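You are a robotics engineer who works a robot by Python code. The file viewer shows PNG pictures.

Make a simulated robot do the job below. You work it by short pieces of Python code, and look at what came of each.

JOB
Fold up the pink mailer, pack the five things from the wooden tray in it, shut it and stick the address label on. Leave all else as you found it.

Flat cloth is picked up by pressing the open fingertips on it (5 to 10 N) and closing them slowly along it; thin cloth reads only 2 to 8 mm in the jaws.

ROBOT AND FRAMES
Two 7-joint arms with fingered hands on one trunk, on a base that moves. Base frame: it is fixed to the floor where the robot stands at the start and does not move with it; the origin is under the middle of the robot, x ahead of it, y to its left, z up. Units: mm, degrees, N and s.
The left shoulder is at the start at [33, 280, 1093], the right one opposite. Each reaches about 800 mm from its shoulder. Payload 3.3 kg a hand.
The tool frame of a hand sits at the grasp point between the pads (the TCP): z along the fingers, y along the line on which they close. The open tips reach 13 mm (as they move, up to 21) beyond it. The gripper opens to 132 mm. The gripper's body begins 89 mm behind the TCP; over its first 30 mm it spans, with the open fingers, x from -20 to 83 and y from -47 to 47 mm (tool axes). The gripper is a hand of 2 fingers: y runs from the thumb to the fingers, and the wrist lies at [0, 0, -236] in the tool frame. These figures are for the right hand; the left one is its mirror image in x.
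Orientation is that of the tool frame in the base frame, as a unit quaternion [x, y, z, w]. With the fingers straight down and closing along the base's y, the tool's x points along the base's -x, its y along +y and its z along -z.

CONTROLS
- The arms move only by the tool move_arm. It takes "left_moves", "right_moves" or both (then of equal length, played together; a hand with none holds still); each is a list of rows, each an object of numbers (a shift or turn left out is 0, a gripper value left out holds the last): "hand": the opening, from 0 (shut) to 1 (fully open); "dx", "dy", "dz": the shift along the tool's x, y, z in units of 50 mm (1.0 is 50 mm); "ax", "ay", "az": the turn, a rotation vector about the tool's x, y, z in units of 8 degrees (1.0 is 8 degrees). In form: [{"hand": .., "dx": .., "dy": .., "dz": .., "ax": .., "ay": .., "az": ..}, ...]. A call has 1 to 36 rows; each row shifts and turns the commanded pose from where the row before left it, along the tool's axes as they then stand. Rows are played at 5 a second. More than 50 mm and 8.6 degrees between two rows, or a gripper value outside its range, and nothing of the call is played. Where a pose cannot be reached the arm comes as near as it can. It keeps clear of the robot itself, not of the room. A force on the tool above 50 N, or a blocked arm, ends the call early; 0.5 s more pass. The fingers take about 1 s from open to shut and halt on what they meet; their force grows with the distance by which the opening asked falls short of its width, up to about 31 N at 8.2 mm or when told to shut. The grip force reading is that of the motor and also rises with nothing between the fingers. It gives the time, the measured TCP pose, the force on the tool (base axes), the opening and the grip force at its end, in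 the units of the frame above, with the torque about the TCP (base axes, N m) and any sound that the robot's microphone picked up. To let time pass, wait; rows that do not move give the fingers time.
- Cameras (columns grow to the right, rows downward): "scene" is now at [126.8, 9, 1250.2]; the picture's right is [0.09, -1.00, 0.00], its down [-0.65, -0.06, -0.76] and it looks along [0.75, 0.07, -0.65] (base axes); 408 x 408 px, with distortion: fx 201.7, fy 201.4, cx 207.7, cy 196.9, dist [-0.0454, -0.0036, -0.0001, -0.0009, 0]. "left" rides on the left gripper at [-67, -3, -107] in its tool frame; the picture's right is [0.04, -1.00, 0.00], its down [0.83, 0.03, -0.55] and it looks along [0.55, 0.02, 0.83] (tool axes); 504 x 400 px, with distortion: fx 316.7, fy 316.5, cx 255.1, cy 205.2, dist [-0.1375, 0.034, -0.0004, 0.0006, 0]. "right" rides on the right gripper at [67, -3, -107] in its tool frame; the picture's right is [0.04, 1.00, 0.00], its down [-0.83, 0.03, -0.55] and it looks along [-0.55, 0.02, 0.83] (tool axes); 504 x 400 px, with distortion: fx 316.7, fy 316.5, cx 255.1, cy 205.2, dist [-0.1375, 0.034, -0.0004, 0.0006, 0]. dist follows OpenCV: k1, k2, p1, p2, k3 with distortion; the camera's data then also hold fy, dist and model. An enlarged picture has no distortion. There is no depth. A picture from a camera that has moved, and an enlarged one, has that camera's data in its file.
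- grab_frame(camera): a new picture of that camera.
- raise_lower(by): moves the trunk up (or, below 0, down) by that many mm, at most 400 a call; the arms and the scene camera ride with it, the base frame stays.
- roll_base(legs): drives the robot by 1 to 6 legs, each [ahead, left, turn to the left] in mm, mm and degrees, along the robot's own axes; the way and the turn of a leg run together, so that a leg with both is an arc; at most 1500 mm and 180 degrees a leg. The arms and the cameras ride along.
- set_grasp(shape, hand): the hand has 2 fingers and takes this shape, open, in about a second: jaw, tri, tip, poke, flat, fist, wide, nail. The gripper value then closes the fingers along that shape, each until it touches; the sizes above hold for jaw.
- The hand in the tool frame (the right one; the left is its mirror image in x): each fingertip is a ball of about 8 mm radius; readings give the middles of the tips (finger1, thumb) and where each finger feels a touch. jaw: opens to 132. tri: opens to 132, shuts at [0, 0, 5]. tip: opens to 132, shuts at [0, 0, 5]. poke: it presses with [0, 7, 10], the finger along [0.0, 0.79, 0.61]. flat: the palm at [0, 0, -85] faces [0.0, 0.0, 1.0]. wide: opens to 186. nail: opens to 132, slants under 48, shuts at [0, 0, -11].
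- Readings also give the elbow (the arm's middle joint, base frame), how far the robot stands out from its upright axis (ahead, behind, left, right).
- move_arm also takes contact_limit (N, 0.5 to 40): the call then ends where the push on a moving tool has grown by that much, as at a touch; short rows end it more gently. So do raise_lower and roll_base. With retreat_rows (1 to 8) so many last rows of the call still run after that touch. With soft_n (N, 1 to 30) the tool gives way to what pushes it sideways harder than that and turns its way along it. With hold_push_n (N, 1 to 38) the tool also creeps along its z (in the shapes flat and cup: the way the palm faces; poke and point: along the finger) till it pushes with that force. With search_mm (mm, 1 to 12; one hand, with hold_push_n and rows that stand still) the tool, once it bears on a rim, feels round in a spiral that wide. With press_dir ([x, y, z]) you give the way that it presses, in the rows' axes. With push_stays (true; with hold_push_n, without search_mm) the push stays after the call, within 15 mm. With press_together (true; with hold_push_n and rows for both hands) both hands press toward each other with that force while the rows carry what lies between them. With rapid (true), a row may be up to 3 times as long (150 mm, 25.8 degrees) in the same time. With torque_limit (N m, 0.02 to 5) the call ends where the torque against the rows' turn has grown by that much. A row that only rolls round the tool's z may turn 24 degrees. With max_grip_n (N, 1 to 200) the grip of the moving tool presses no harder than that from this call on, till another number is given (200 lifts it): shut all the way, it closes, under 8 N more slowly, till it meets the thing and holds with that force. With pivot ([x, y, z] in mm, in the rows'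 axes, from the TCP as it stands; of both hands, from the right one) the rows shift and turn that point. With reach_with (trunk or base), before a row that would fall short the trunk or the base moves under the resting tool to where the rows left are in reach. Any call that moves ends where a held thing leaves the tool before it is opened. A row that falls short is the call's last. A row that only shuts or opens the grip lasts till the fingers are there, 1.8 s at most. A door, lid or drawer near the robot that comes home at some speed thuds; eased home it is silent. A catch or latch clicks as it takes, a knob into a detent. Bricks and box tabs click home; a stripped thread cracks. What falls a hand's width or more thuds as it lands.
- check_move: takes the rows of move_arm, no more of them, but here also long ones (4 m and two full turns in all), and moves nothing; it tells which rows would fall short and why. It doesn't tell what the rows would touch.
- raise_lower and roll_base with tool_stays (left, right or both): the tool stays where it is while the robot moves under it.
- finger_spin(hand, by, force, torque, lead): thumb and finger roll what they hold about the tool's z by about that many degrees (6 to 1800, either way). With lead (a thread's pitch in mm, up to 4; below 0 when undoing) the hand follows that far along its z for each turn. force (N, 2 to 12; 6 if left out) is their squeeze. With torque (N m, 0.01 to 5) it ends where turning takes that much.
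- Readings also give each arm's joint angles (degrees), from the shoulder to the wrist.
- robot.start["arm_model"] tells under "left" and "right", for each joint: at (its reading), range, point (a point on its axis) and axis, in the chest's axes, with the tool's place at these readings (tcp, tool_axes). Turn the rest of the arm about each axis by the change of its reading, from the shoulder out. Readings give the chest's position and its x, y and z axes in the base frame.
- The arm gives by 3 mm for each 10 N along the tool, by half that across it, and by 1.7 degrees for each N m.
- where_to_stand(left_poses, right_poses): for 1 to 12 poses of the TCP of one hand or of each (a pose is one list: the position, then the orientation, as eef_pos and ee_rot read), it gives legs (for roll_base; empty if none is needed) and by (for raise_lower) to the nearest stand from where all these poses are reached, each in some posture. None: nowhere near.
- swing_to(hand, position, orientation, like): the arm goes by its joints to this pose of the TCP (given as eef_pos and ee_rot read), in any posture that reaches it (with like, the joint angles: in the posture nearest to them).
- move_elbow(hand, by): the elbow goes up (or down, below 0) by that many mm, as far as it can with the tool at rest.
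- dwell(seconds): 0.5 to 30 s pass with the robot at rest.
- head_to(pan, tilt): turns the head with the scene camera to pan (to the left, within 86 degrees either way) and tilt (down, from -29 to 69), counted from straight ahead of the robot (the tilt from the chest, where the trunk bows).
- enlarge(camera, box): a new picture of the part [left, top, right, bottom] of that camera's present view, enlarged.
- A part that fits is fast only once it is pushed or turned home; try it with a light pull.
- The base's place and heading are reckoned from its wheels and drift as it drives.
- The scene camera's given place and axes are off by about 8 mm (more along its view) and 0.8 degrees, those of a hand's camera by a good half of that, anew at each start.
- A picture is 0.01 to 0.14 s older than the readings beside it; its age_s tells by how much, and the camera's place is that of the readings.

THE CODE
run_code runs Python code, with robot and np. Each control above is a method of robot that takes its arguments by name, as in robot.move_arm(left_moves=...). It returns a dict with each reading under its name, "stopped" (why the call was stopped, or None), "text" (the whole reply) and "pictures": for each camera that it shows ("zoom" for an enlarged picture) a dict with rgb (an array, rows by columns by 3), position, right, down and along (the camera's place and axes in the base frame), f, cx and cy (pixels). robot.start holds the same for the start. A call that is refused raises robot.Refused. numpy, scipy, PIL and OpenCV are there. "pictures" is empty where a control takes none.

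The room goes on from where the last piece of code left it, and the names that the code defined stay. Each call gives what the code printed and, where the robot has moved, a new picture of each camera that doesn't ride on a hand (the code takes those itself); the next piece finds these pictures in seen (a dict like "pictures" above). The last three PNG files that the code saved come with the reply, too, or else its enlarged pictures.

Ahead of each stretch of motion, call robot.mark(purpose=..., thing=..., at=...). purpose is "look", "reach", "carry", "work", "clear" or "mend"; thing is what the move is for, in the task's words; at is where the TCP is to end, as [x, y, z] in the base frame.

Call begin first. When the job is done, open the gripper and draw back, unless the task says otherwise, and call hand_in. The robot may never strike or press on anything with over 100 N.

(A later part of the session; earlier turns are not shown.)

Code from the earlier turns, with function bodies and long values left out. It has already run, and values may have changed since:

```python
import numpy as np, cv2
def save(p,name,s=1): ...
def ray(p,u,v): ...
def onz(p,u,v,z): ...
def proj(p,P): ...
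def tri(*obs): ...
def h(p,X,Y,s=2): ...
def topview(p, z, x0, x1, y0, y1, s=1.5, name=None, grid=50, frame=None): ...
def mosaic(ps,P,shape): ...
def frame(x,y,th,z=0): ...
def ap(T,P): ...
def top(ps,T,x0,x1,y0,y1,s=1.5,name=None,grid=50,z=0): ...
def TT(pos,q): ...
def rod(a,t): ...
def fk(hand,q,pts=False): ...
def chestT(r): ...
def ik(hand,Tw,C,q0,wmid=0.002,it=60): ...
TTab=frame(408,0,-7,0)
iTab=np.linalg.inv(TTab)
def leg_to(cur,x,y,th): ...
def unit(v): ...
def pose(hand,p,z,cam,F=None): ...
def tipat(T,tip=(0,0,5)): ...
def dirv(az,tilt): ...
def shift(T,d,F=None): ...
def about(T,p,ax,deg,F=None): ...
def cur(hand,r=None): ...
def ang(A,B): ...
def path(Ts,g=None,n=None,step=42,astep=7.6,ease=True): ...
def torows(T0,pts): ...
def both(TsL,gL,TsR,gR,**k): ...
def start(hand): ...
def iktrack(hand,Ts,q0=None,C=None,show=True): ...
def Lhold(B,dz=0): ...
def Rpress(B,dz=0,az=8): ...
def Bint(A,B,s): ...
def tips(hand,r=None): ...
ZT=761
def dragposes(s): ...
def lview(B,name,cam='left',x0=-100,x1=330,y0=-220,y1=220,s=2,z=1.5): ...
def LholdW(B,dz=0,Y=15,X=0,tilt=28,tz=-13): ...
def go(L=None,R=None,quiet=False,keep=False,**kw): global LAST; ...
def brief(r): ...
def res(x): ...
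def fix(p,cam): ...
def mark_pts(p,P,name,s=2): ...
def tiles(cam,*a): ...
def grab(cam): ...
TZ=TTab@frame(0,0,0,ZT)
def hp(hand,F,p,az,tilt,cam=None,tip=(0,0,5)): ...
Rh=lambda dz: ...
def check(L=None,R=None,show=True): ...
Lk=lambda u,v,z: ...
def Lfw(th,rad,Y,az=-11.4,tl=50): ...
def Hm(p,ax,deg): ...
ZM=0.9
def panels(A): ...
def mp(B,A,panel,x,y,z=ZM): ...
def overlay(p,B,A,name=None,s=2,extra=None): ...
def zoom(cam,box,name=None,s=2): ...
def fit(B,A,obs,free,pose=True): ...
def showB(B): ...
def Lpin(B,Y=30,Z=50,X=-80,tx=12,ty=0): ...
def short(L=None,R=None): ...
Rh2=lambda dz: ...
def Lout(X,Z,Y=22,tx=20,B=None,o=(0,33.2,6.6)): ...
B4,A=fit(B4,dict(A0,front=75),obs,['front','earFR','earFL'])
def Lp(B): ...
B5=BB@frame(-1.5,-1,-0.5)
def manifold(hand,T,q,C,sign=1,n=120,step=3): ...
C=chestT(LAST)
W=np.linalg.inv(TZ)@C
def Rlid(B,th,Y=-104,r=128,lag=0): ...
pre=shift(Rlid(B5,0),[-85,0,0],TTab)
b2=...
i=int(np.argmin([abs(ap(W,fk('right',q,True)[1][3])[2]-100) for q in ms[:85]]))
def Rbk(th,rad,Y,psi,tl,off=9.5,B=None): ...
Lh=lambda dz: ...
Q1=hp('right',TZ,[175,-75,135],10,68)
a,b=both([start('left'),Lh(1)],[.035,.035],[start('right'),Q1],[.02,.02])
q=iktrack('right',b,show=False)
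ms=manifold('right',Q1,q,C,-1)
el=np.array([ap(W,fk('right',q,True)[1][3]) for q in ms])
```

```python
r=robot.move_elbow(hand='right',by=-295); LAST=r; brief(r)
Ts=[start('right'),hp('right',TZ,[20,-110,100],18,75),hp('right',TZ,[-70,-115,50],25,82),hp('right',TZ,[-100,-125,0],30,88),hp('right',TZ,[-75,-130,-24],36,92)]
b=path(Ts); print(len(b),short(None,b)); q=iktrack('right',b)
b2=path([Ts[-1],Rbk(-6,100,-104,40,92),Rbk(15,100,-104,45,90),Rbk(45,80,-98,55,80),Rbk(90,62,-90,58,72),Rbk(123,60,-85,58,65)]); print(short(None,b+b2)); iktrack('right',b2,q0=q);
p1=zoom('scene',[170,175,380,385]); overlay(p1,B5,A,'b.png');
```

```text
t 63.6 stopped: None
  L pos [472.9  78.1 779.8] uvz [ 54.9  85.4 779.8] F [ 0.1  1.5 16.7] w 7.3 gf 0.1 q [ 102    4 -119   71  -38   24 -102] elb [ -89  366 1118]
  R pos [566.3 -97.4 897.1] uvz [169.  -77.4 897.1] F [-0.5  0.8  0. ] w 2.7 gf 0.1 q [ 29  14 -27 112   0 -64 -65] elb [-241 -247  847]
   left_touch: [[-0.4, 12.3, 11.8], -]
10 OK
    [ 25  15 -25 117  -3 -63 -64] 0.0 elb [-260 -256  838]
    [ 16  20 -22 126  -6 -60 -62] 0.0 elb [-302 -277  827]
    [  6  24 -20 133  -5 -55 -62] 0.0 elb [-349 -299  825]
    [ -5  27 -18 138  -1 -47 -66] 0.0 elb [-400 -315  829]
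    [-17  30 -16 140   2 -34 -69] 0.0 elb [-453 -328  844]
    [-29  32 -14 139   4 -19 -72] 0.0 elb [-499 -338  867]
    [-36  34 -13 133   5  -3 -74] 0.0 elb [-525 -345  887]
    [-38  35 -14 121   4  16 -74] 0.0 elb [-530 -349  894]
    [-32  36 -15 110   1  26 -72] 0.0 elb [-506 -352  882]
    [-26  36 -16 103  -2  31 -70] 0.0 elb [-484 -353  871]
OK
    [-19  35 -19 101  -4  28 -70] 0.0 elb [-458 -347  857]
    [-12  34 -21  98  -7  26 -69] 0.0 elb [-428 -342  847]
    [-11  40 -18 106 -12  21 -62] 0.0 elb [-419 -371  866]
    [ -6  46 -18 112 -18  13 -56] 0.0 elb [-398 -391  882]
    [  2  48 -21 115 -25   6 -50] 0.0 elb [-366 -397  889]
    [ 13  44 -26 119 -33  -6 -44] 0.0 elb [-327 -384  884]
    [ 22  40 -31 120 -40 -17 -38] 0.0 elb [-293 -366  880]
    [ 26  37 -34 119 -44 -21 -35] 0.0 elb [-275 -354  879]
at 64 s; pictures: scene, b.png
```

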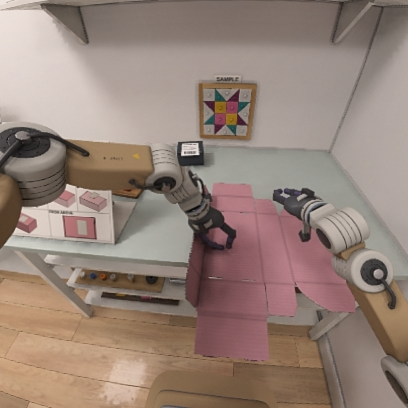

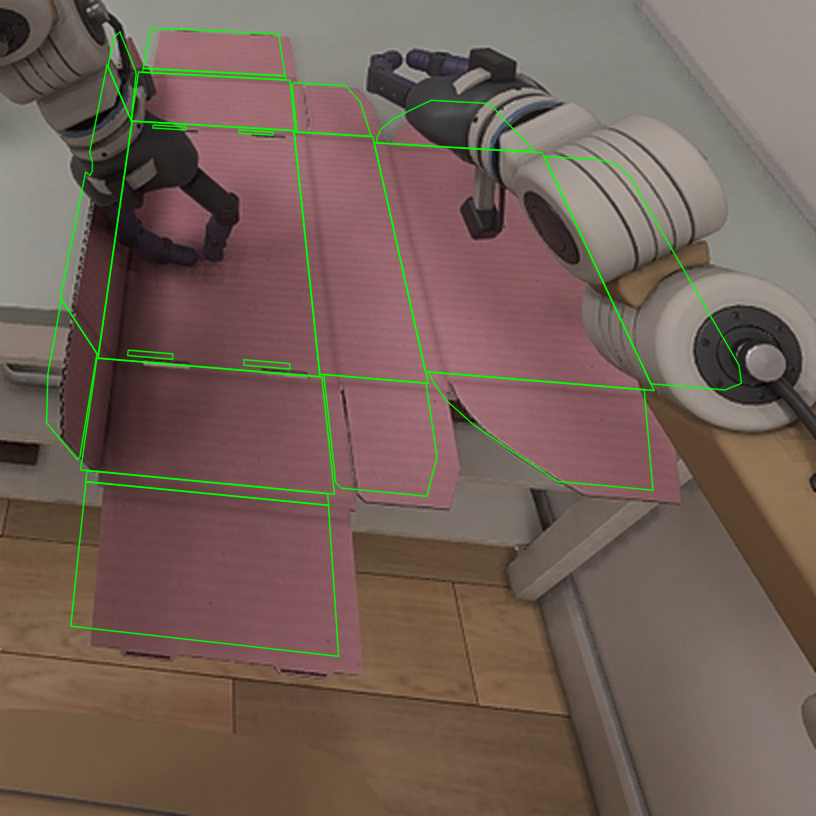

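```python
obs=[(p1,167,364,'base',-42.3,-119.2),(p1,283,374,'base',42.3,-119.2),(p1,268,136,'base',42.3,119.2),(p1,680,504,'wingR',281.5,-181.6),(p1,291,36,'inL',73.8,283.2)]
B5,_=fit(B5,A,obs,[])
print(ap(np.linalg.inv(B5),tips('left')))
Ts=[start('right'),hp('right',TZ,[20,-115,105],16,75),hp('right',TZ,[-85,-120,55],22,82),hp('right',TZ,[-112,-130,5],27,88),hp('right',TZ,[-85,-135,-24],32,92)]
b=path(Ts)
if check(None,b): go(None,b)
p2=grab('right'); overlay(p2,B5,A,'a.png');
```

```text
res mm [0.8 1.  1.5 1.  1.6]
box at u,v [86.2 63.8] angle -90.7
{}
[[-28.1 -31.4   9.6]
 [ -9.1 -31.4  20.2]]
OK
   right off target [ 2.   1.5 -1. ] 0.1
t 66.8 stopped: None
  L pos [471.7  78.4 779. ] uvz [ 53.7  85.6 779. ] F [ 0.5  0.2 16.7] w 7.7 gf 0.1 q [ 102    4 -119   70  -38   25 -102] elb [ -89  366 1118]
  R pos [ 304.7 -124.2  735.8] uvz [ -87.4 -135.9  735.8] F [-0.3  0.   0.4] w 2.7 gf 0.0 q [-29  36 -20 105   7  30 -70] elb [-495 -353  878]
   left_touch: [[0.6, 13.4, 11.8], -]
at 67 s; pictures: scene, a.png
```

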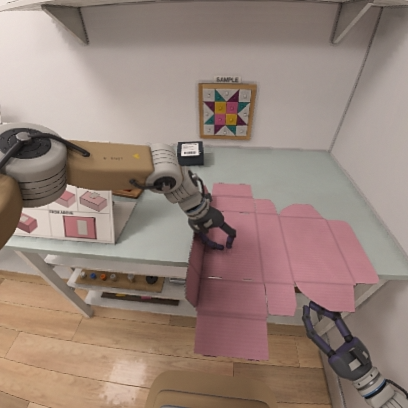

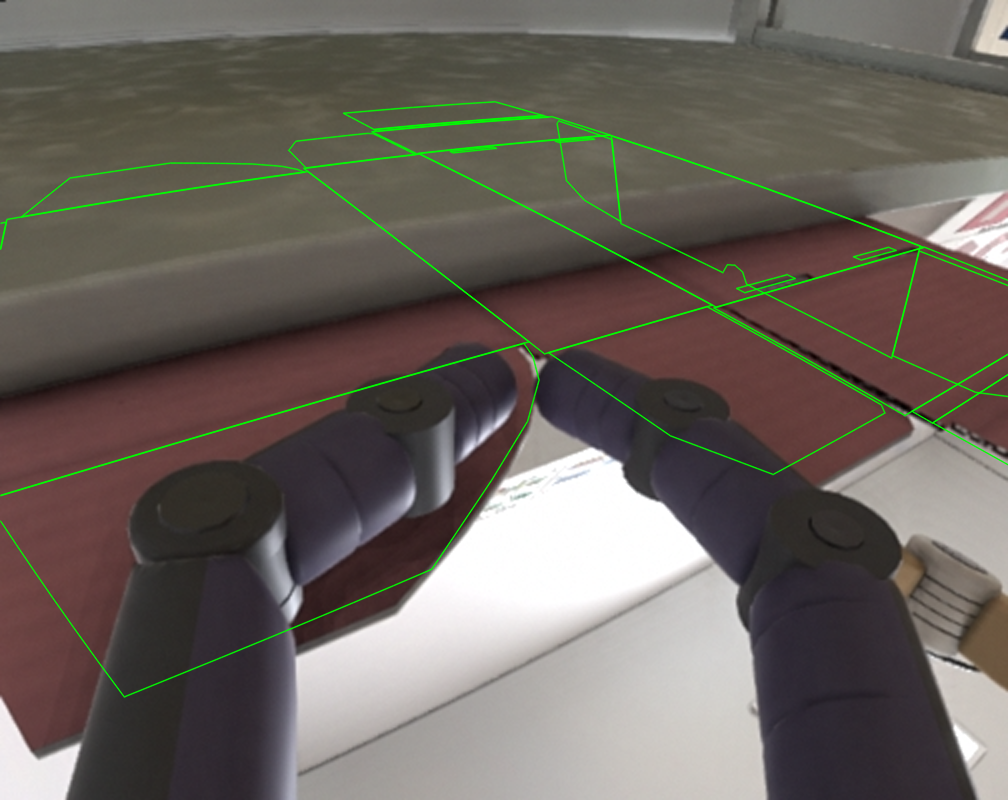

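```python
robot.mark(purpose='work',thing='back wall of the pink mailer: fold it up',at=list(Rbk(122,58,-70,50,65)[:3,3]))
go([(start('left'),None)]*2,None,hold_push_n=22,push_stays=True,quiet=True)
b=path([start('right'),Rbk(-4,108,-112,35,92),Rbk(2,108,-101,36,92),Rbk(14,106,-100,38,90),Rbk(30,98,-94,42,86),Rbk(45,88,-86,45,82)],step=25)
if check(None,b): go(None,b)
p1=zoom('scene',[170,165,380,375]); overlay(p1,B5,dict(A,back=45),'b.png');
```

```text
OK
   right off target [-0.5  0.7  1.2] 0.1
t 69.9 stopped: None
  L pos [472.1  78.7 778.6] uvz [ 54.   85.9 778.6] F [-0.3  0.7 22.2] w 7.5 gf 0.1 q [ 101    4 -119   69  -38   25 -103] elb [ -91  362 1122]
  R pos [391.9 -85.  818.9] uvz [ -5.6 -86.3 818.9] F [-1.1 -2.7 -2.6] w 3.1 gf 0.1 q [ -6  48 -20 120 -12   1 -52] elb [-397 -398  889]
   left_touch: [[-0.6, 13.5, 12.4], -] | right_touch: [[-6.1, 29.0, -6.5], -] | the right forearm leant on something, up to 35 N | hardest press of base, trunk or arm so far: 33 N
at 70 s; hardest press of base, trunk or arm so far: 33 N; pictures: scene, b.png
```

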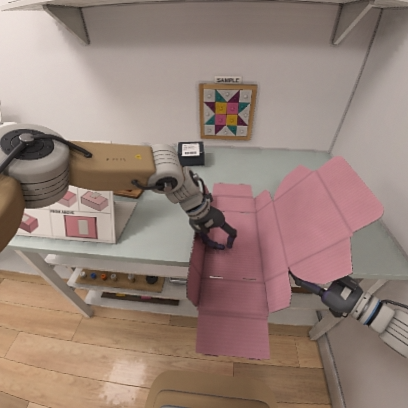

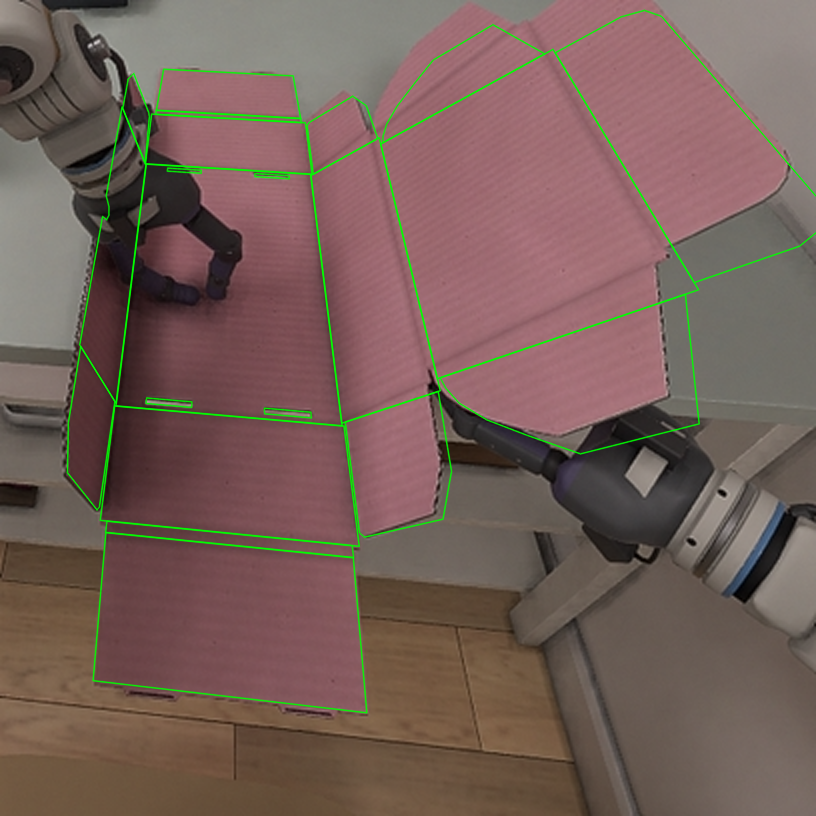

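```python
C=chestT(LAST); W=np.linalg.inv(TZ)@C
ms=manifold('right',cur('right'),LAST['right_joint angles'],C,-1)
for q in ms[::5]+ms[-1:]: print(q.round().astype(int),ap(W,fk('right',q,True)[1][3]).round())
robot.mark(purpose='mend',thing='right elbow: away from the wall',at=list(cur('right')[:3,3]))
r=robot.move_elbow(hand='right',by=-72); LAST=r; brief(r)
```

```text
[ -6  46 -19 119 -14   1 -53] [-400. -390.  125.]
[ -8  39 -10 119 -24   1 -55] [-411. -368.  106.]
[ -9  32  -2 118 -34  -1 -58] [-418. -341.   88.]
[ -9  25   5 118 -44  -2 -60] [-420. -311.   71.]
[ -8  17  13 117 -54  -4 -63] [-417. -279.   58.]
[ -6  10  20 116 -64  -6 -65] [-409. -248.   49.]
[ -2   3  27 115 -74  -9 -67] [-395. -217.   44.]
[  1  -2  34 114 -82 -11 -69] [-381. -194.   42.]
t 71.2 stopped: None
  L pos [472.2  78.2 778.8] uvz [ 54.2  85.4 778.8] F [-1.7  3.1 25.1] w 7.6 gf 0.1 q [ 101    4 -119   70  -38   25 -103] elb [ -90  365 1121]
  R pos [390.9 -86.5 816.3] uvz [ -6.4 -87.9 816.3] F [-1.  -3.6 -2.2] w 2.5 gf 0.1 q [ -9  18  12 118 -52  -3 -63] elb [-419 -285  821]
   left_touch: [[0.1, 13.1, 11.6], -] | right_touch: [[-5.3, 31.0, -4.3], -] | the right forearm leant on something, up to 27 N | hardest press of base, trunk or arm so far: 33 N
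at 71 s; hardest press of base, trunk or arm so far: 33 N; pictures: scene
```

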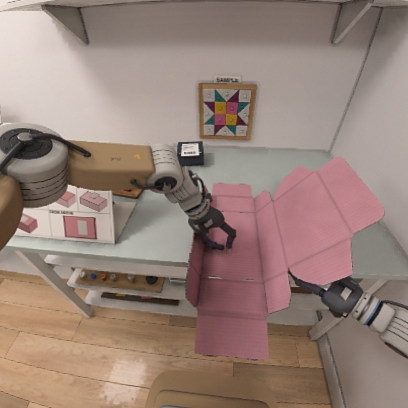

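```python
def elbows(hand,pts):
    q=np.array(LAST[hand+'_joint angles']); C=chestT(LAST); W=np.linalg.inv(TZ)@C; out=[]
    for T,_ in pts:
        q,e=ik(hand,T,C,q); out.append(ap(W,fk(hand,q,True)[1][3]))
    return np.array(out),q
_check=check
def check(L=None,R=None,show=True):
    ok=_check(L,R,show)
    if R:
        e,q=elbows('right',R); print('  R elbow min v',e[:,1].min().round(),'end',e[-1].round(),q.round())
        if e[:,1].min()<-362: ok=False; print('  ELBOW TOO NEAR THE WALL')
    if L:
        e,q=elbows('left',L); print('  L elbow end',e[-1].round(),q.round())
    return ok
robot.mark(purpose='work',thing='back wall of the pink mailer: fold it up',at=list(Rbk(112,60,-68,52,68)[:3,3]))
b=path([start('right'),Rbk(62,76,-78,48,78),Rbk(88,64,-72,51,73),Rbk(112,60,-68,52,68)],step=22)
if check(None,b): go(None,b)
p1=zoom('scene',[150,130,380,360],'b.png'); save(grab('left'),'a.png',2)
```

```text
OK
  R elbow min v -290.0 end [-322. -279.   63.] [ 11.  18.  -5. 119. -62. -27. -46.]
   right off target [ 2.4 -2.   2.2] 0.2
t 72.6 stopped: None
  L pos [472.2  76.8 780. ] uvz [ 54.4  84.1 780. ] F [-1.9  2.9 24.1] w 7.9 gf 0.0 q [ 101    4 -119   70  -38   25 -103] elb [ -90  365 1121]
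  R pos [424.1  -9.1 824.5] uvz [ 17.1  -7.1 824.5] F [-1.  -2.6  1.2] w 3.4 gf 0.0 q [ 12  18  -4 120 -63 -28 -45] elb [-322 -278  827]
   left_touch: [[-0.1, 13.9, 12.3], -] | right_touch: [[4.8, 14.7, 10.2], -] | hardest press of base, trunk or arm so far: 33 N
at 73 s; hardest press of base, trunk or arm so far: 33 N; pictures: scene, b.png, a.png
```

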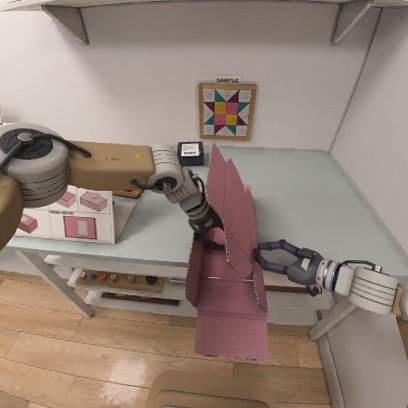

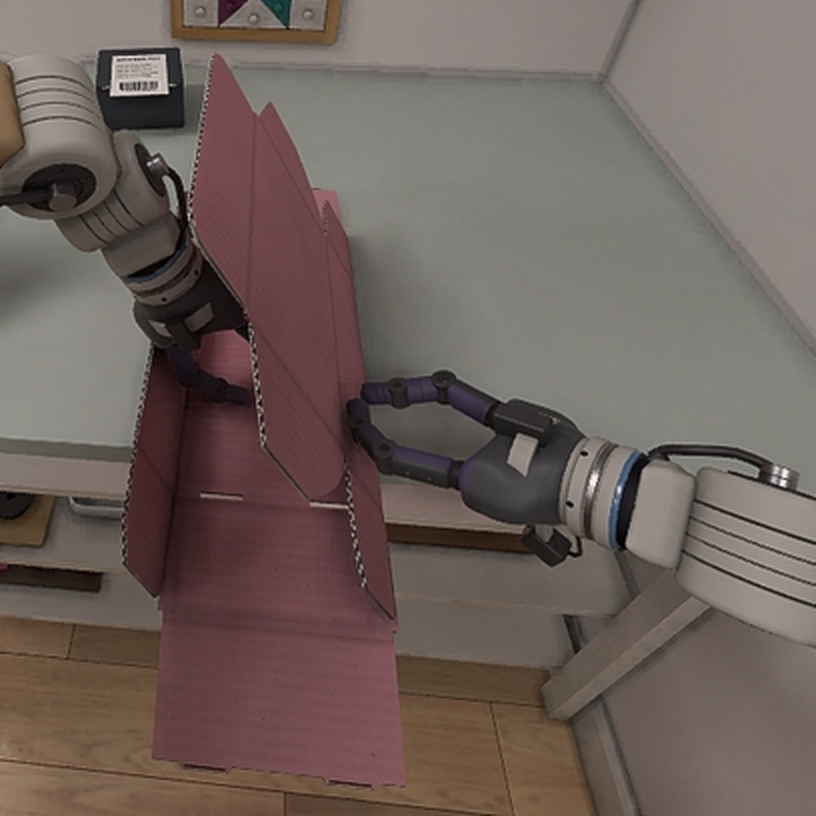

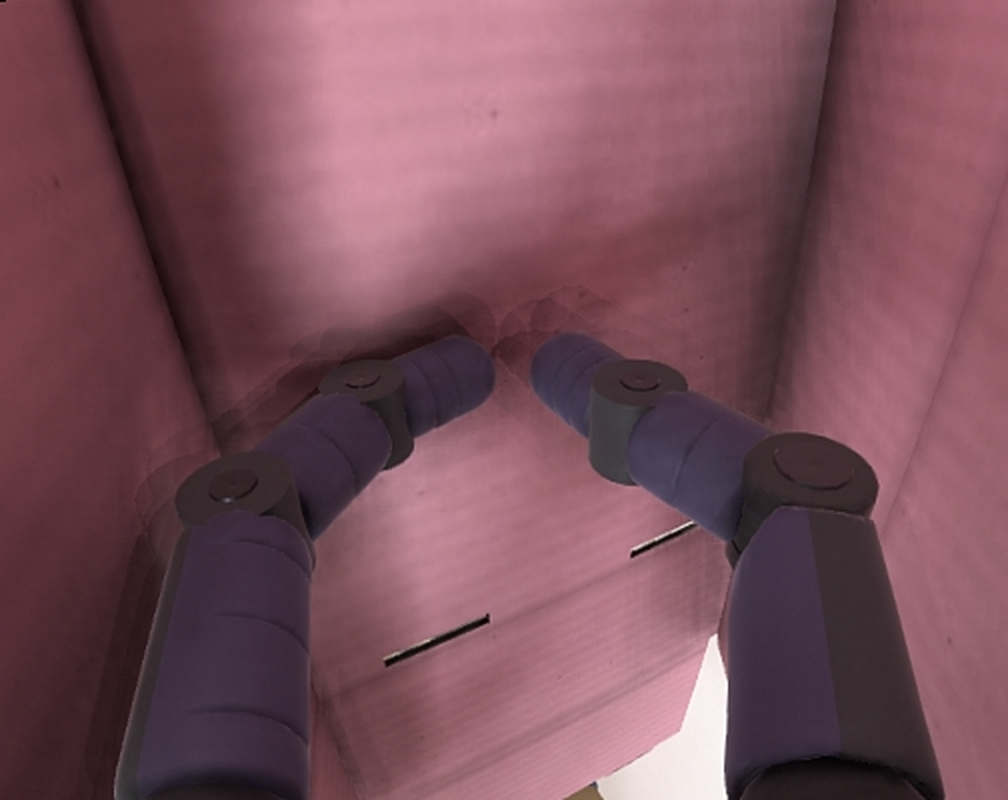

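```python
obs=[(p1,222,496,'base',-42.3,-119.2),(p1,262,443,'wingR',223.5,-181.6),(p1,250,340,'wingR',281.5,-181.6),(p1,366,588,'earBR',138.7,-197.8),(p1,270,101,'wingL',281.5,181.6),(p1,152,759,'inR',-73.8,-283.2),(p1,405,786,'inR',73.8,-283.2)]
B6,A6=fit(B5,dict(A,back=112),obs,['back','lid','sideR'])
overlay(p1,B6,A6,'a.png')
T=np.linalg.inv(B6)@cur('left')
for n,p in {'knuckle':[0,-56,-42],'body':[0,-47,-90],'body2':[0,-47,-120],'wrist':[0,-50,-236],'wrist2':[0,-55,-290]}.items():
    q=ap(T,p); print(n,q,round(np.degrees(np.arctan2(q[2],q[0]-79.7)),1))
```

```text
res mm [12.8 27.8 44.9 14.8  5.4 13.9 14.3]
box at u,v [99.7 66.1] angle -91.0
{'back': np.float64(121.8), 'lid': np.float64(-3.6), 'sideR': np.float64(-6.8)}
knuckle [ 13.4 -45.6  82. ] 129.0
body [-16.5 -46.  120.5] 128.6
body2 [-30.2 -46.2 147.2] 126.8
wrist [-80.6 -46.9 251.7] 122.5
wrist2 [-100.9  -47.2  302. ] 120.9
at 73 s; hardest press of base, trunk or arm so far: 33 N; pictures: a.png
```

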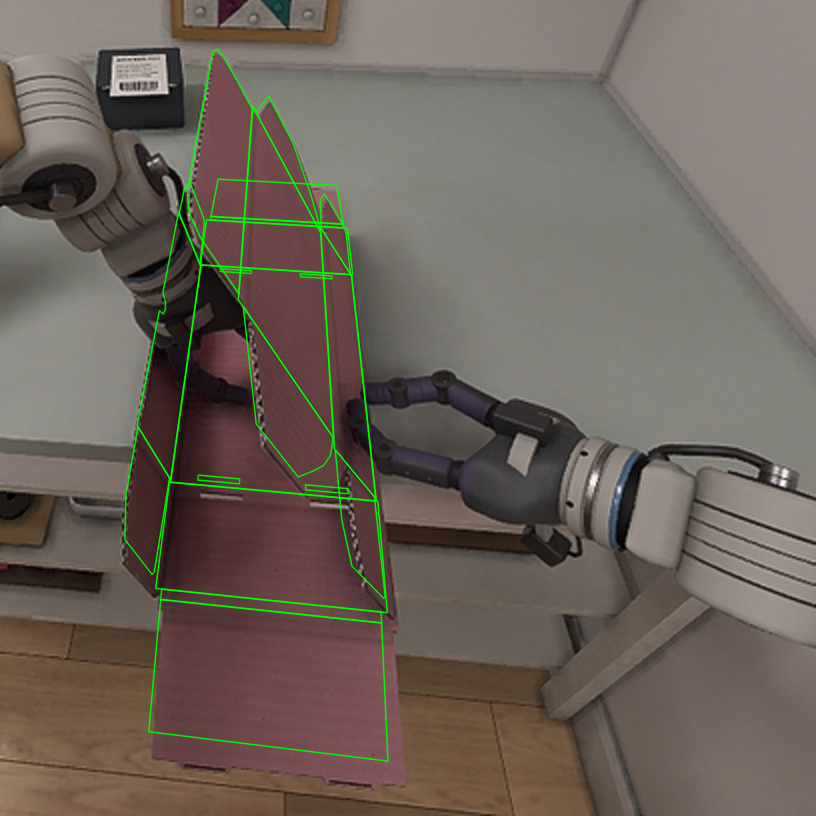

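```python
obs=[(p1,222,496,'base',-42.3,-119.2),(p1,310,500,'wingR',223.5,-181.6),(p1,262,443,'wingR',281.5,-181.6),(p1,366,588,'earBR',138.7,-197.8),(p1,270,101,'wingL',281.5,181.6),(p1,152,759,'inR',-73.8,-283.2),(p1,405,786,'inR',73.8,-283.2)]
B6,A6=fit(B5,dict(A,back=112),obs,['back','lid','sideR'])
d=126-A6['back']; print(d)
b=path([start('right'),about(start('right'),[79.7,0,0],[0,-1,0],d,B6)],n=3)
if check(None,b): go(None,b)
for i in range(4):
    r=robot.dwell(seconds=2); print(r['right_mean force'],r['left_mean force'])
LAST=r
p1=zoom('scene',[150,130,380,360]); overlay(p1,B6,dict(A6,back=126),'a.png');
```

```text
res mm [0.1 1.1 2.  0.5 1.4 0.8 0.5]
box at u,v [86.1 63.5] angle -90.5
{'back': np.float64(118.4), 'lid': np.float64(1.4), 'sideR': np.float64(-1.7)}
7.602624358840586
OK
  R elbow min v -279.0 end [-295. -277.   71.] [ 17.  18.  -9. 121. -67. -37. -41.]
   right off target [ 0.   0.7 -0. ] 0.4
t 73.6 stopped: None
  L pos [472.2  76.8 780. ] uvz [ 54.4  84.1 780. ] F [-1.8  3.2 24.5] w 7.9 gf 0.1 q [ 101    4 -119   70  -38   25 -103] elb [ -90  365 1121]
  R pos [425.2  -0.1 822.8] uvz [ 17.1   2.  822.8] F [-0.1 -3.1  2.9] w 3.4 gf 0.0 q [ 17  19 -10 122 -68 -37 -40] elb [-293 -279  833]
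   left_touch: [[0.4, 14.8, 12.1], -] | right_touch: [[4.8, 15.3, 10.2], -] | hardest press of base, trunk or arm so far: 33 N
[0.19, -3.13, 1.98] [-1.34, 2.46, 24.0]
[-0.37, -3.64, 1.66] [-1.32, 2.54, 23.82]
[-0.32, -3.76, 1.51] [-1.29, 2.55, 23.75]
[-0.2, -3.67, 1.45] [-1.69, 2.5, 23.93]
at 82 s; hardest press of base, trunk or arm so far: 33 N; pictures: scene, a.png
```

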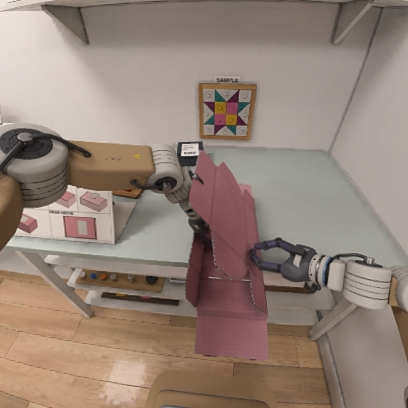

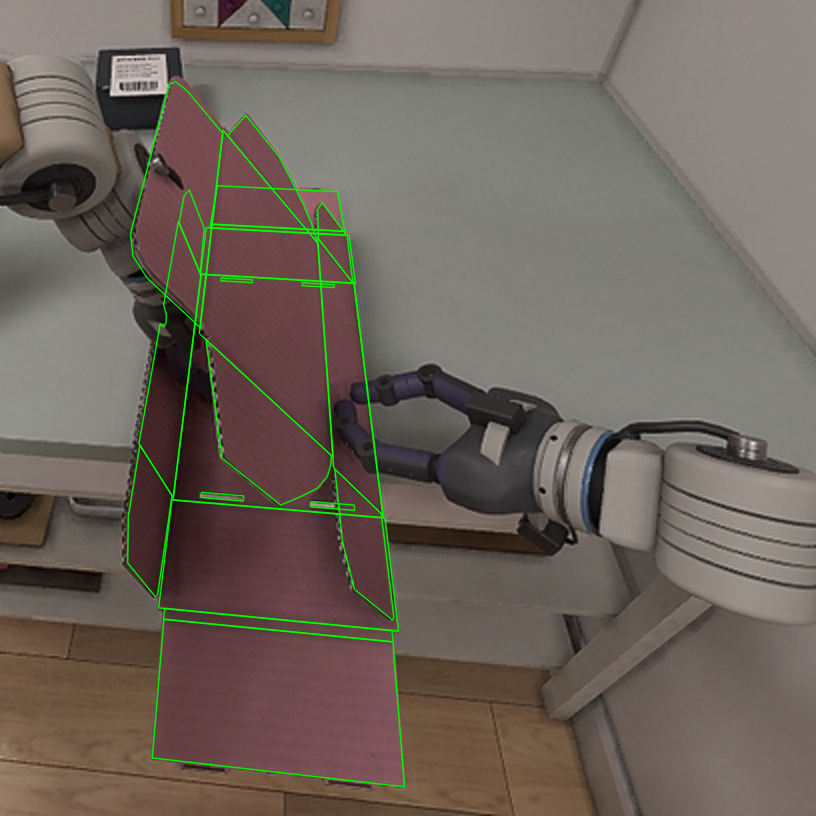

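```python
park=hp('right',TZ,[70,-255,105],18,62)
b=path([start('right'),Rbk(90,62,-70,51,72,B=B6),Rbk(58,66,-74,48,76,B=B6),hp('right',TZ,[25,-150,62],36,74),park],step=32)
robot.mark(purpose='clear',thing='back wall of the pink mailer',at=list(park[:3,3]))
if check(None,b): go(None,b)
p1=zoom('scene',[150,130,380,360],'a.png')
```

```text
OK
  R elbow min v -386.0 end [-342. -386.  123.] [  9.  41.  17. 123. -64. -31. -18.]
  ELBOW TOO NEAR THE WALL
at 82 s; hardest press of base, trunk or arm so far: 33 N; pictures: scene, a.png
```

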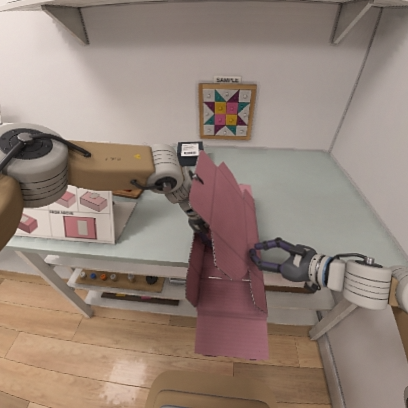

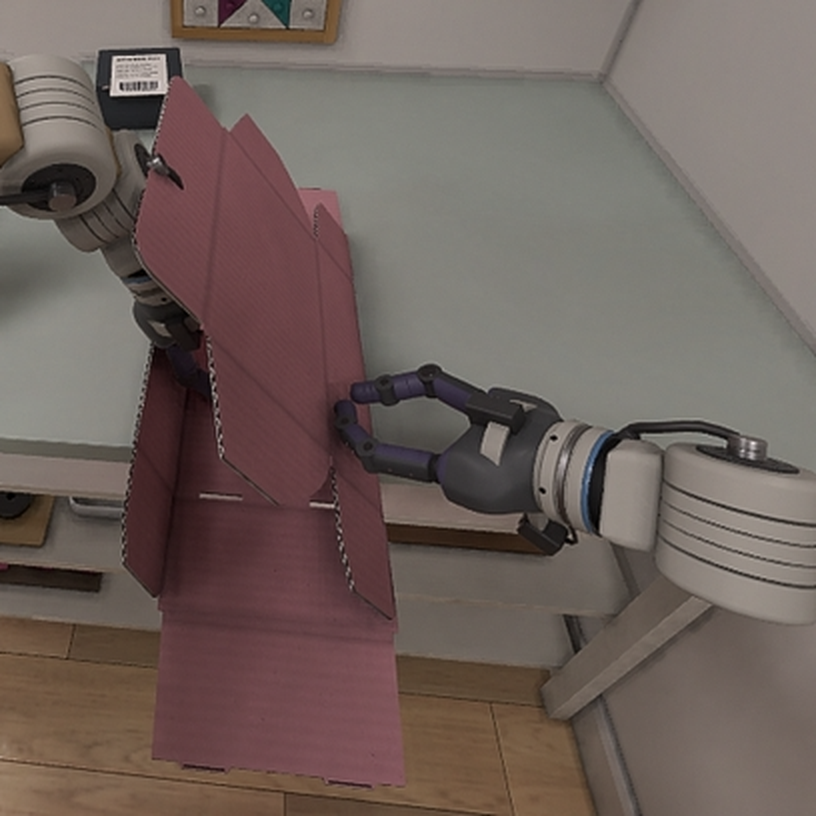

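```python
park=hp('right',TZ,[105,-255,105],-2,62)
b=path([start('right'),Rbk(90,62,-70,50,72,B=B6),Rbk(58,66,-74,44,76,B=B6),hp('right',TZ,[35,-150,62],22,74),park],step=32)
if check(None,b): go(None,b)
p1=zoom('scene',[150,130,380,360],'a.png')
```

```text
OK
  R elbow min v -299.0 end [-304. -299.   76.] [ 16.  21.  11. 124. -55. -65. -28.]
   right off target [1.3 2.2 2.7] 0.5
t 84.3 stopped: None
  L pos [472.2  76.8 780. ] uvz [ 54.4  84.1 780. ] F [-2.2  1.5 23.1] w 7.6 gf 0.1 q [ 101    4 -119   70  -38   25 -102] elb [ -90  365 1121]
  R pos [ 478.1 -263.   871. ] uvz [ 101.6 -252.5  871. ] F [ 0.5 -1.1  0.7] w 2.2 gf 0.0 q [ 16  21  11 125 -57 -65 -27] elb [-300 -301  839]
   left_touch: [[-0.4, 13.3, 12.5], -] | hardest press of base, trunk or arm so far: 33 N
at 84 s; hardest press of base, trunk or arm so far: 33 N; pictures: scene, a.png
```

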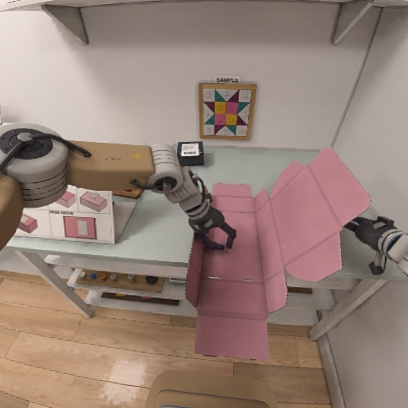

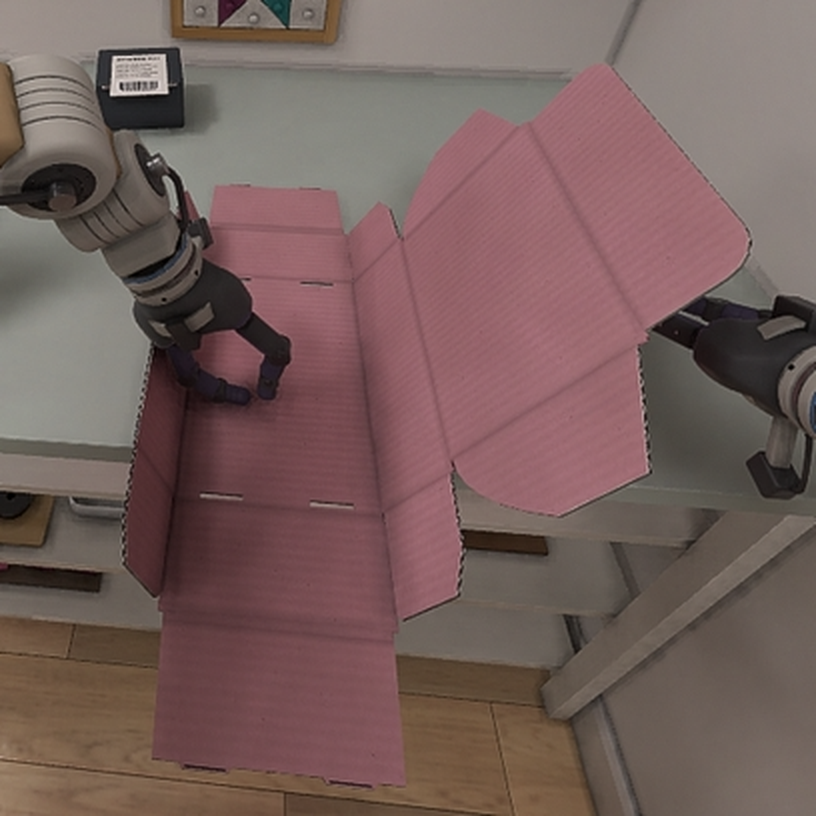

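```python
obs=[(p1,222,496,'base',-42.3,-119.2),(p1,332,505,'base',42.3,-119.2),(p1,316,283,'base',42.3,119.2),(p1,560,516,'wingR',223.5,-181.6),(p1,649,473,'wingR',281.5,-181.6),(p1,459,597,'earBR',138.7,-197.8),(p1,478,110,'wingL',281.5,181.6),(p1,128,563,'earFR',-139.2,-197.8),(p1,454,462,'lid',155.4,-114.8)]
B6,A=fit(B5,dict(A,back=62),obs,['back','lid','front','earBR'])
print(ap(np.linalg.inv(B6),tips('left')))
```

```text
res mm [0.5 0.4 1.3 0.7 0.3 1.2 1.6 0.1 0.3]
box at u,v [86.4 64.7] angle -90.2
{'back': np.float64(58.4), 'lid': np.float64(5.2), 'front': np.float64(73.8), 'earBR': np.float64(1.4)}
[[-26.9 -32.3   9.7]
 [ -7.  -32.1  20.4]]
at 84 s; hardest press of base, trunk or arm so far: 33 N; pictures: none, as the robot has not moved
```

```python
BA=TTab@frame(52,85,0,ZT)
Lp2=lambda B:Lpin(B,15,50.6,X=-95,tx=17)
a=path([start('left'),shift(start('left'),[12,0,22],B6),Lpin(B6,-15,92,X=-45,tx=20),Lpin(B6,10,98,X=-100,tx=17),Lp2(B6)],[.035,.035,.15,.24,.2])
def turn(s):
    B=Bint(B6,BA,s); T=Lp2(B); return about(T,ap(B,[-95,15,50]),[0,0,1],12*min(1,s*4))
a2=path([Lp2(B6)]+[turn(s) for s in (.25,.5,.75,1)],astep=6.5)
print(len(a),len(a2),short(a+a2[1::2]+a2[-1:]))
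robot.mark(purpose='reach',thing='front wall of the pink mailer, as a handle',at=list(Lp2(B6)[:3,3]))
if check(a): go(a[:-3],None)
p2=grab('left'); overlay(p2,B6,A,'a.png'); print(ap(np.linalg.inv(B6),tips('left')))
```

```text
6 17 OK
OK
  L elbow end [-97. 344. 391.] [ 108.   -0. -129.   55.  -45.   42. -110.]
   left off target [-0.1  1.5 -8. ] 0.2
t 85.8 stopped: None
  L pos [499.7 115.8 852. ] uvz [ 76.9 126.1 852. ] F [ 0.   0.  -0.2] w 31.8 gf 0.0 q [ 113    2 -121   66  -48   36 -104] elb [-102  356 1179]
  R pos [ 480.  -262.5  870.1] uvz [ 103.5 -251.8  870.1] F [-0.5 -0.1  0.2] w 2.2 gf 0.0 q [ 16  21  12 125 -58 -65 -26] elb [-298 -297  839]
   hardest press of base, trunk or arm so far: 33 N
[[-82.8  -9.4  79. ]
 [-36.9  -9.4  94.9]]
at 86 s; hardest press of base, trunk or arm so far: 33 N; pictures: scene, a.png
```

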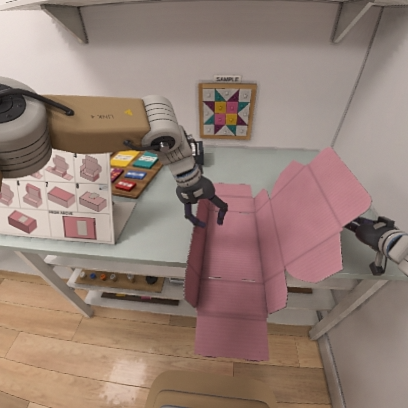

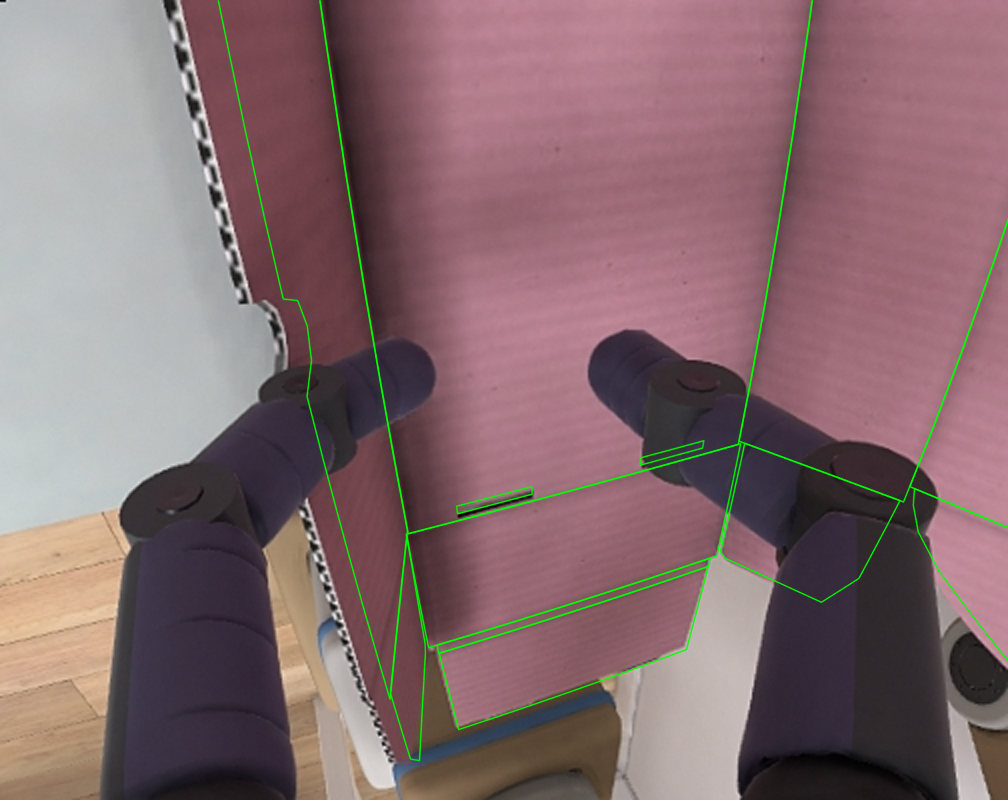

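```python
obs=[(p2,244,303,'front',-156.4,11),(p2,495,507,'base',-42.3,-119.2),(p2,458,727,'inR',-73.8,-283.2),(p2,688,648,'inR',73.8,-283.2)]
B7,A=fit(B6,A,obs,['front'])
```

```text
res mm [0.8 2.5 1.6 0.8]
box at u,v [85.9 65.6] angle -89.9
{'front': np.float64(68.5)}
at 86 s; hardest press of base, trunk or arm so far: 33 N; pictures: none, as the robot has not moved
```

```python
B6=B7
Lp2=lambda B:Lpin(B,22,50,X=-98,tx=19)
a=path([start('left'),Lpin(B6,12,100,X=-105,tx=19),Lp2(B6)],[.17,.24,.12],n=5); a+=[(a[-1][0],0.0)]
if check(a): go(a,None)
def turn(s):
    B=Bint(B6,BA,s); T=Lp2(B); return about(T,ap(B,[-98,22,50]),[0,0,1],10*min(1,s*4))
a2=path([start('left')]+[turn(s) for s in (.25,.5,.75,1)],astep=6.5)
robot.mark(purpose='carry',thing='pink mailer blank: turn it to face the robot',at=list(a2[-1][0][:3,3]))
if abs(LAST['left_fingertips'][0][1]-LAST['left_fingertips'][1][1])>11.5 and check(a2): go(a2,None)
p1=zoom('scene',[110,140,330,360]); overlay(p1,BA,A,'a.png');
```

```text
OK
  L elbow end [-93. 355. 388.] [ 107.    2. -128.   55.  -44.   41. -111.]
   left off target [ 0.6 -1.3 -2.6] 0.4
t 88.6 stopped: None
  L pos [535.6 149.6 813.1] uvz [108.4 164.  813.1] F [-0.6  0.6 -0.4] w 0.4 gf 31.0 q [ 108    2 -128   56  -44   41 -110] elb [ -95  356 1152]
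  R pos [ 480.  -262.5  870. ] uvz [ 103.5 -251.8  870. ] F [-0.3  0.5  0.8] w 2.2 gf 0.2 q [ 16  21  12 125 -58 -65 -26] elb [-301 -297  840]
   left_touch: [[0.3, 1.9, 4.6], [0.4, -0.4, 4.3]] | hardest press of base, trunk or arm so far: 33 N
OK
  L elbow end [-111.  278.  401.] [ 108.  -13. -103.   98.  -82.   -4.   31.]
   left off target [-0.8  0.8 -0.7] 0.2
t 92.7 stopped: None
  L pos [373.  112.5 815. ] uvz [-48.4 107.4 815. ] F [-0.3 -0.4 -0.8] w 0.4 gf 31.2 q [ 117  -15 -110  101  -71    2   35] elb [-127  272 1195]
  R pos [ 479.9 -262.5  870.2] uvz [ 103.4 -251.8  870.2] F [-0.8  0.7  0.1] w 2.2 gf 0.1 q [ 17  21  12 125 -60 -65 -24] elb [-297 -299  837]
   left_touch: [[-0.4, 2.5, 3.5], [0.1, -1.1, 4.2]] | hardest press of base, trunk or arm so far: 33 N
at 93 s; hardest press of base, trunk or arm so far: 33 N; pictures: scene, a.png
```

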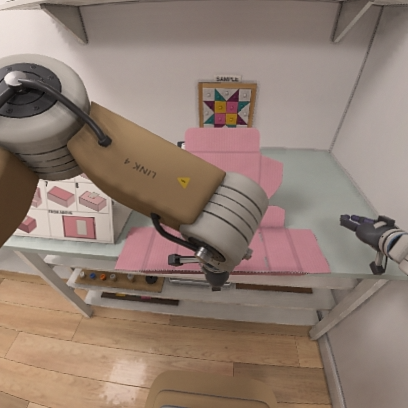

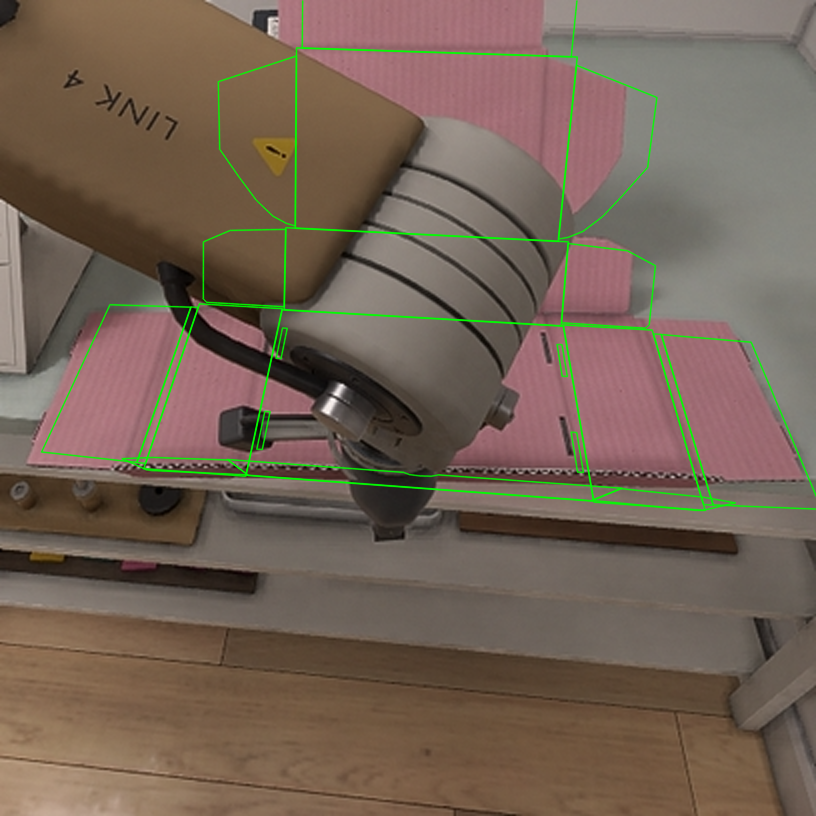

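```python
obs=[(p1,546,348,'base',42.3,-119.2),(p1,566,436,'base',-42.3,-119.2),(p1,728,322,'inR',73.8,-283.2),(p1,804,481,'inR',-73.8,-283.2),(p1,27,464,'inL',-73.8,283.2),(p1,89,314,'inL',73.8,283.2),(p1,626,87,'wingR',281.5,-181.6),(p1,632,258,'earBR',138.7,-197.8)]
B8,A=fit(BA,A,obs,['back','lid'])
for Y in (190,-190): print(ap(iTab@B8,[-81,Y,0]))
```

```text
res mm [0.7 1.5 1.5 1.7 1.5 1.1 0.3 3.7]
box at u,v [56.1 94.6] angle 3.3
{'back': np.float64(67.3), 'lid': np.float64(-10.7)}
[-35.7 279.7 761. ]
[-13.9 -99.7 761. ]
at 93 s; hardest press of base, trunk or arm so far: 33 N; pictures: none, as the robot has not moved
```

```python
pm=tips('left').mean(0)
T=shift(about(cur('left'),pm,[0,0,1],-19),[-8,-42,0],TTab)
a=path([start('left'),T],n=5)
robot.mark(purpose='carry',thing='pink mailer blank: set it square at the table edge',at=list(T[:3,3]))
if check(a): go(a,None)
p1=zoom('scene',[120,150,350,380]); overlay(p1,TTab@frame(46,50,0,ZT),dict(A,back=58,lid=5),'a.png');
```

```text
OK
  L elbow end [-130.  259.  433.] [ 117.  -17. -111.   99.  -65.    0.   17.]
   left off target [-0.9  1.6  1.6] 0.4
t 94.1 stopped: None
  L pos [359.2  73.6 816.6] uvz [-57.4  67.1 816.6] F [ 0.5 -0.2 -0.3] w 0.4 gf 30.9 q [ 113  -16 -106   99  -72   -4   16] elb [-121  263 1181]
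  R pos [ 480.  -262.4  869.9] uvz [ 103.4 -251.7  869.9] F [0.2 0.1 0.4] w 2.2 gf 0.1 q [ 16  21  12 125 -58 -65 -26] elb [-299 -296  837]
   left_touch: [[0.1, 2.6, 4.3], [-0.3, -1.0, 4.1]] | hardest press of base, trunk or arm so far: 33 N
at 94 s; hardest press of base, trunk or arm so far: 33 N; pictures: scene, a.png
```

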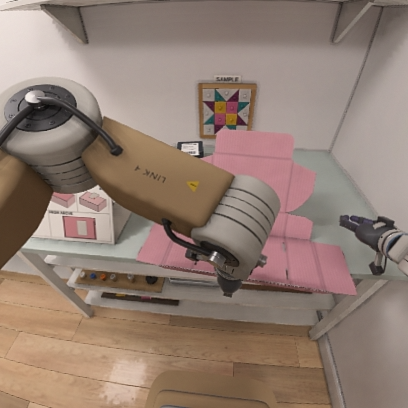

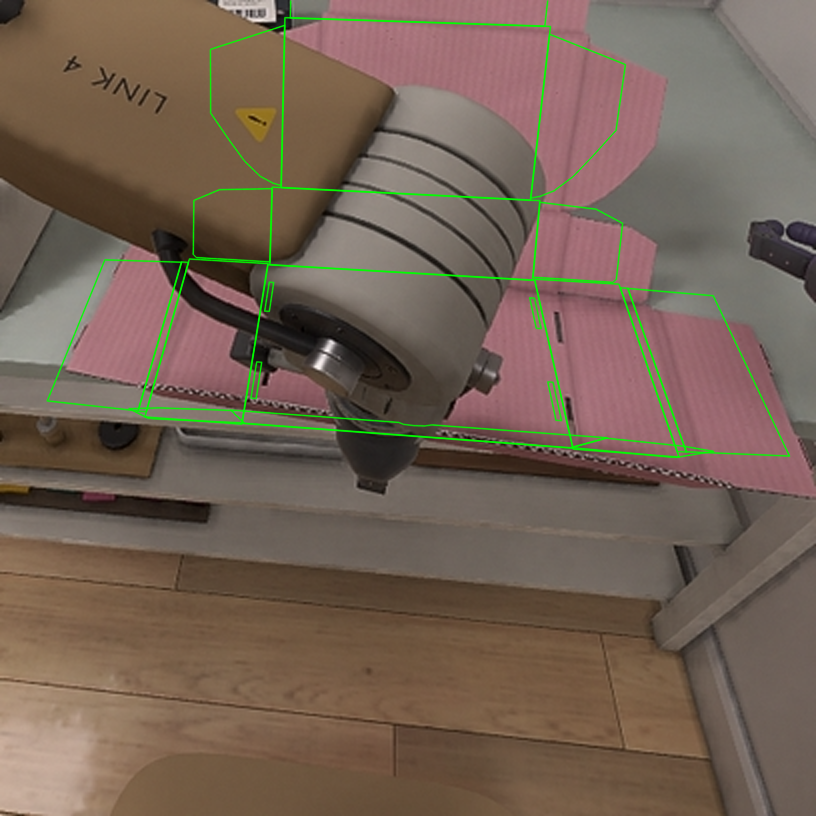

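```python
obs=[(p1,558,326,'base',42.3,-119.2),(p1,751,326,'inR',73.8,-283.2),(p1,66,369,'inL',-73.8,283.2),(p1,668,79,'wingR',281.5,-181.6),(p1,657,244,'earBR',138.7,-197.8),(p1,142,386,'earFL',-139.2,197.8),(p1,733,485,'earFR',-139.2,-197.8)]
B8,A=fit(TTab@frame(46,40,-5,ZT),dict(A,back=58,lid=5),obs,['back','lid','front'])
def earpt(side,which,wall,phi,s,d,off=9):
    sg=1 if side=='L' else -1; w=np.radians(wall); f=np.radians(phi); e=-1 if which=='F' else 1
    wv=np.array([e*np.cos(w),0,np.sin(w)]); n=np.array([-e*np.sin(w),0,np.cos(w)]); Y=np.array([0,sg,0.])
    return np.array([80*e,123.3*sg,ZM])+s*wv+d*(np.cos(f)*Y+np.sin(f)*n)-off*(-np.sin(f)*Y+np.cos(f)*n)
def fing(hand,B,p,az,tl,toward,half,cam=None):
    """pose with the fingertip that lies toward `toward` (box axes) at p; half = half distance of the tips' middles"""
    T=hp(hand,B,p,az,tl,cam); y=T[:3,1]; sg=np.sign(y@(B[:3,:3]@np.array(toward,float)))
    return shift(T,-sg*half*y)
for ph in (0,30,60,90,115,138): print(ph,earpt('L','F',70,ph,30,55),earpt('L','B',58,ph,30,55))
Ranch=lambda B,dz=0:hp('right',B,[-2,15,12+dz],80,33)
b=path([start('right'),hp('right',B8,[20,-170,120],35,52),Ranch(B8,75),Ranch(B8,3)],[.02,.02,.02,.02]); print(len(b)); check(None,b)
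```

```text
res mm [1.1 0.7 2.3 0.3 0.8 0.7 1.9]
box at u,v [44.1 36.2] angle -5.9
{'back': np.float64(59.2), 'lid': np.float64(0.9), 'front': np.float64(67.9)}
0 [-98.7 178.3  26. ] [103.5 178.3  21.6]
30 [-71.7 175.4  35.8] [ 79.2 175.4  36.8]
60 [-49.7 158.6  43.8] [ 59.3 158.6  49.2]
90 [-38.6 132.3  47.9] [ 49.3 132.3  55.5]
115 [-39.8 108.2  47.4] [ 50.4 108.2  54.8]
138 [-49.4  88.4  44. ] [59.  88.4 49.4]
14
OK
  R elbow min v -394.0 end [-124. -262.  226.] [ 68.  19. -60.  83. -75. -15. -25.]
  ELBOW TOO NEAR THE WALL
at 94 s; hardest press of base, trunk or arm so far: 33 N; pictures: scene
```

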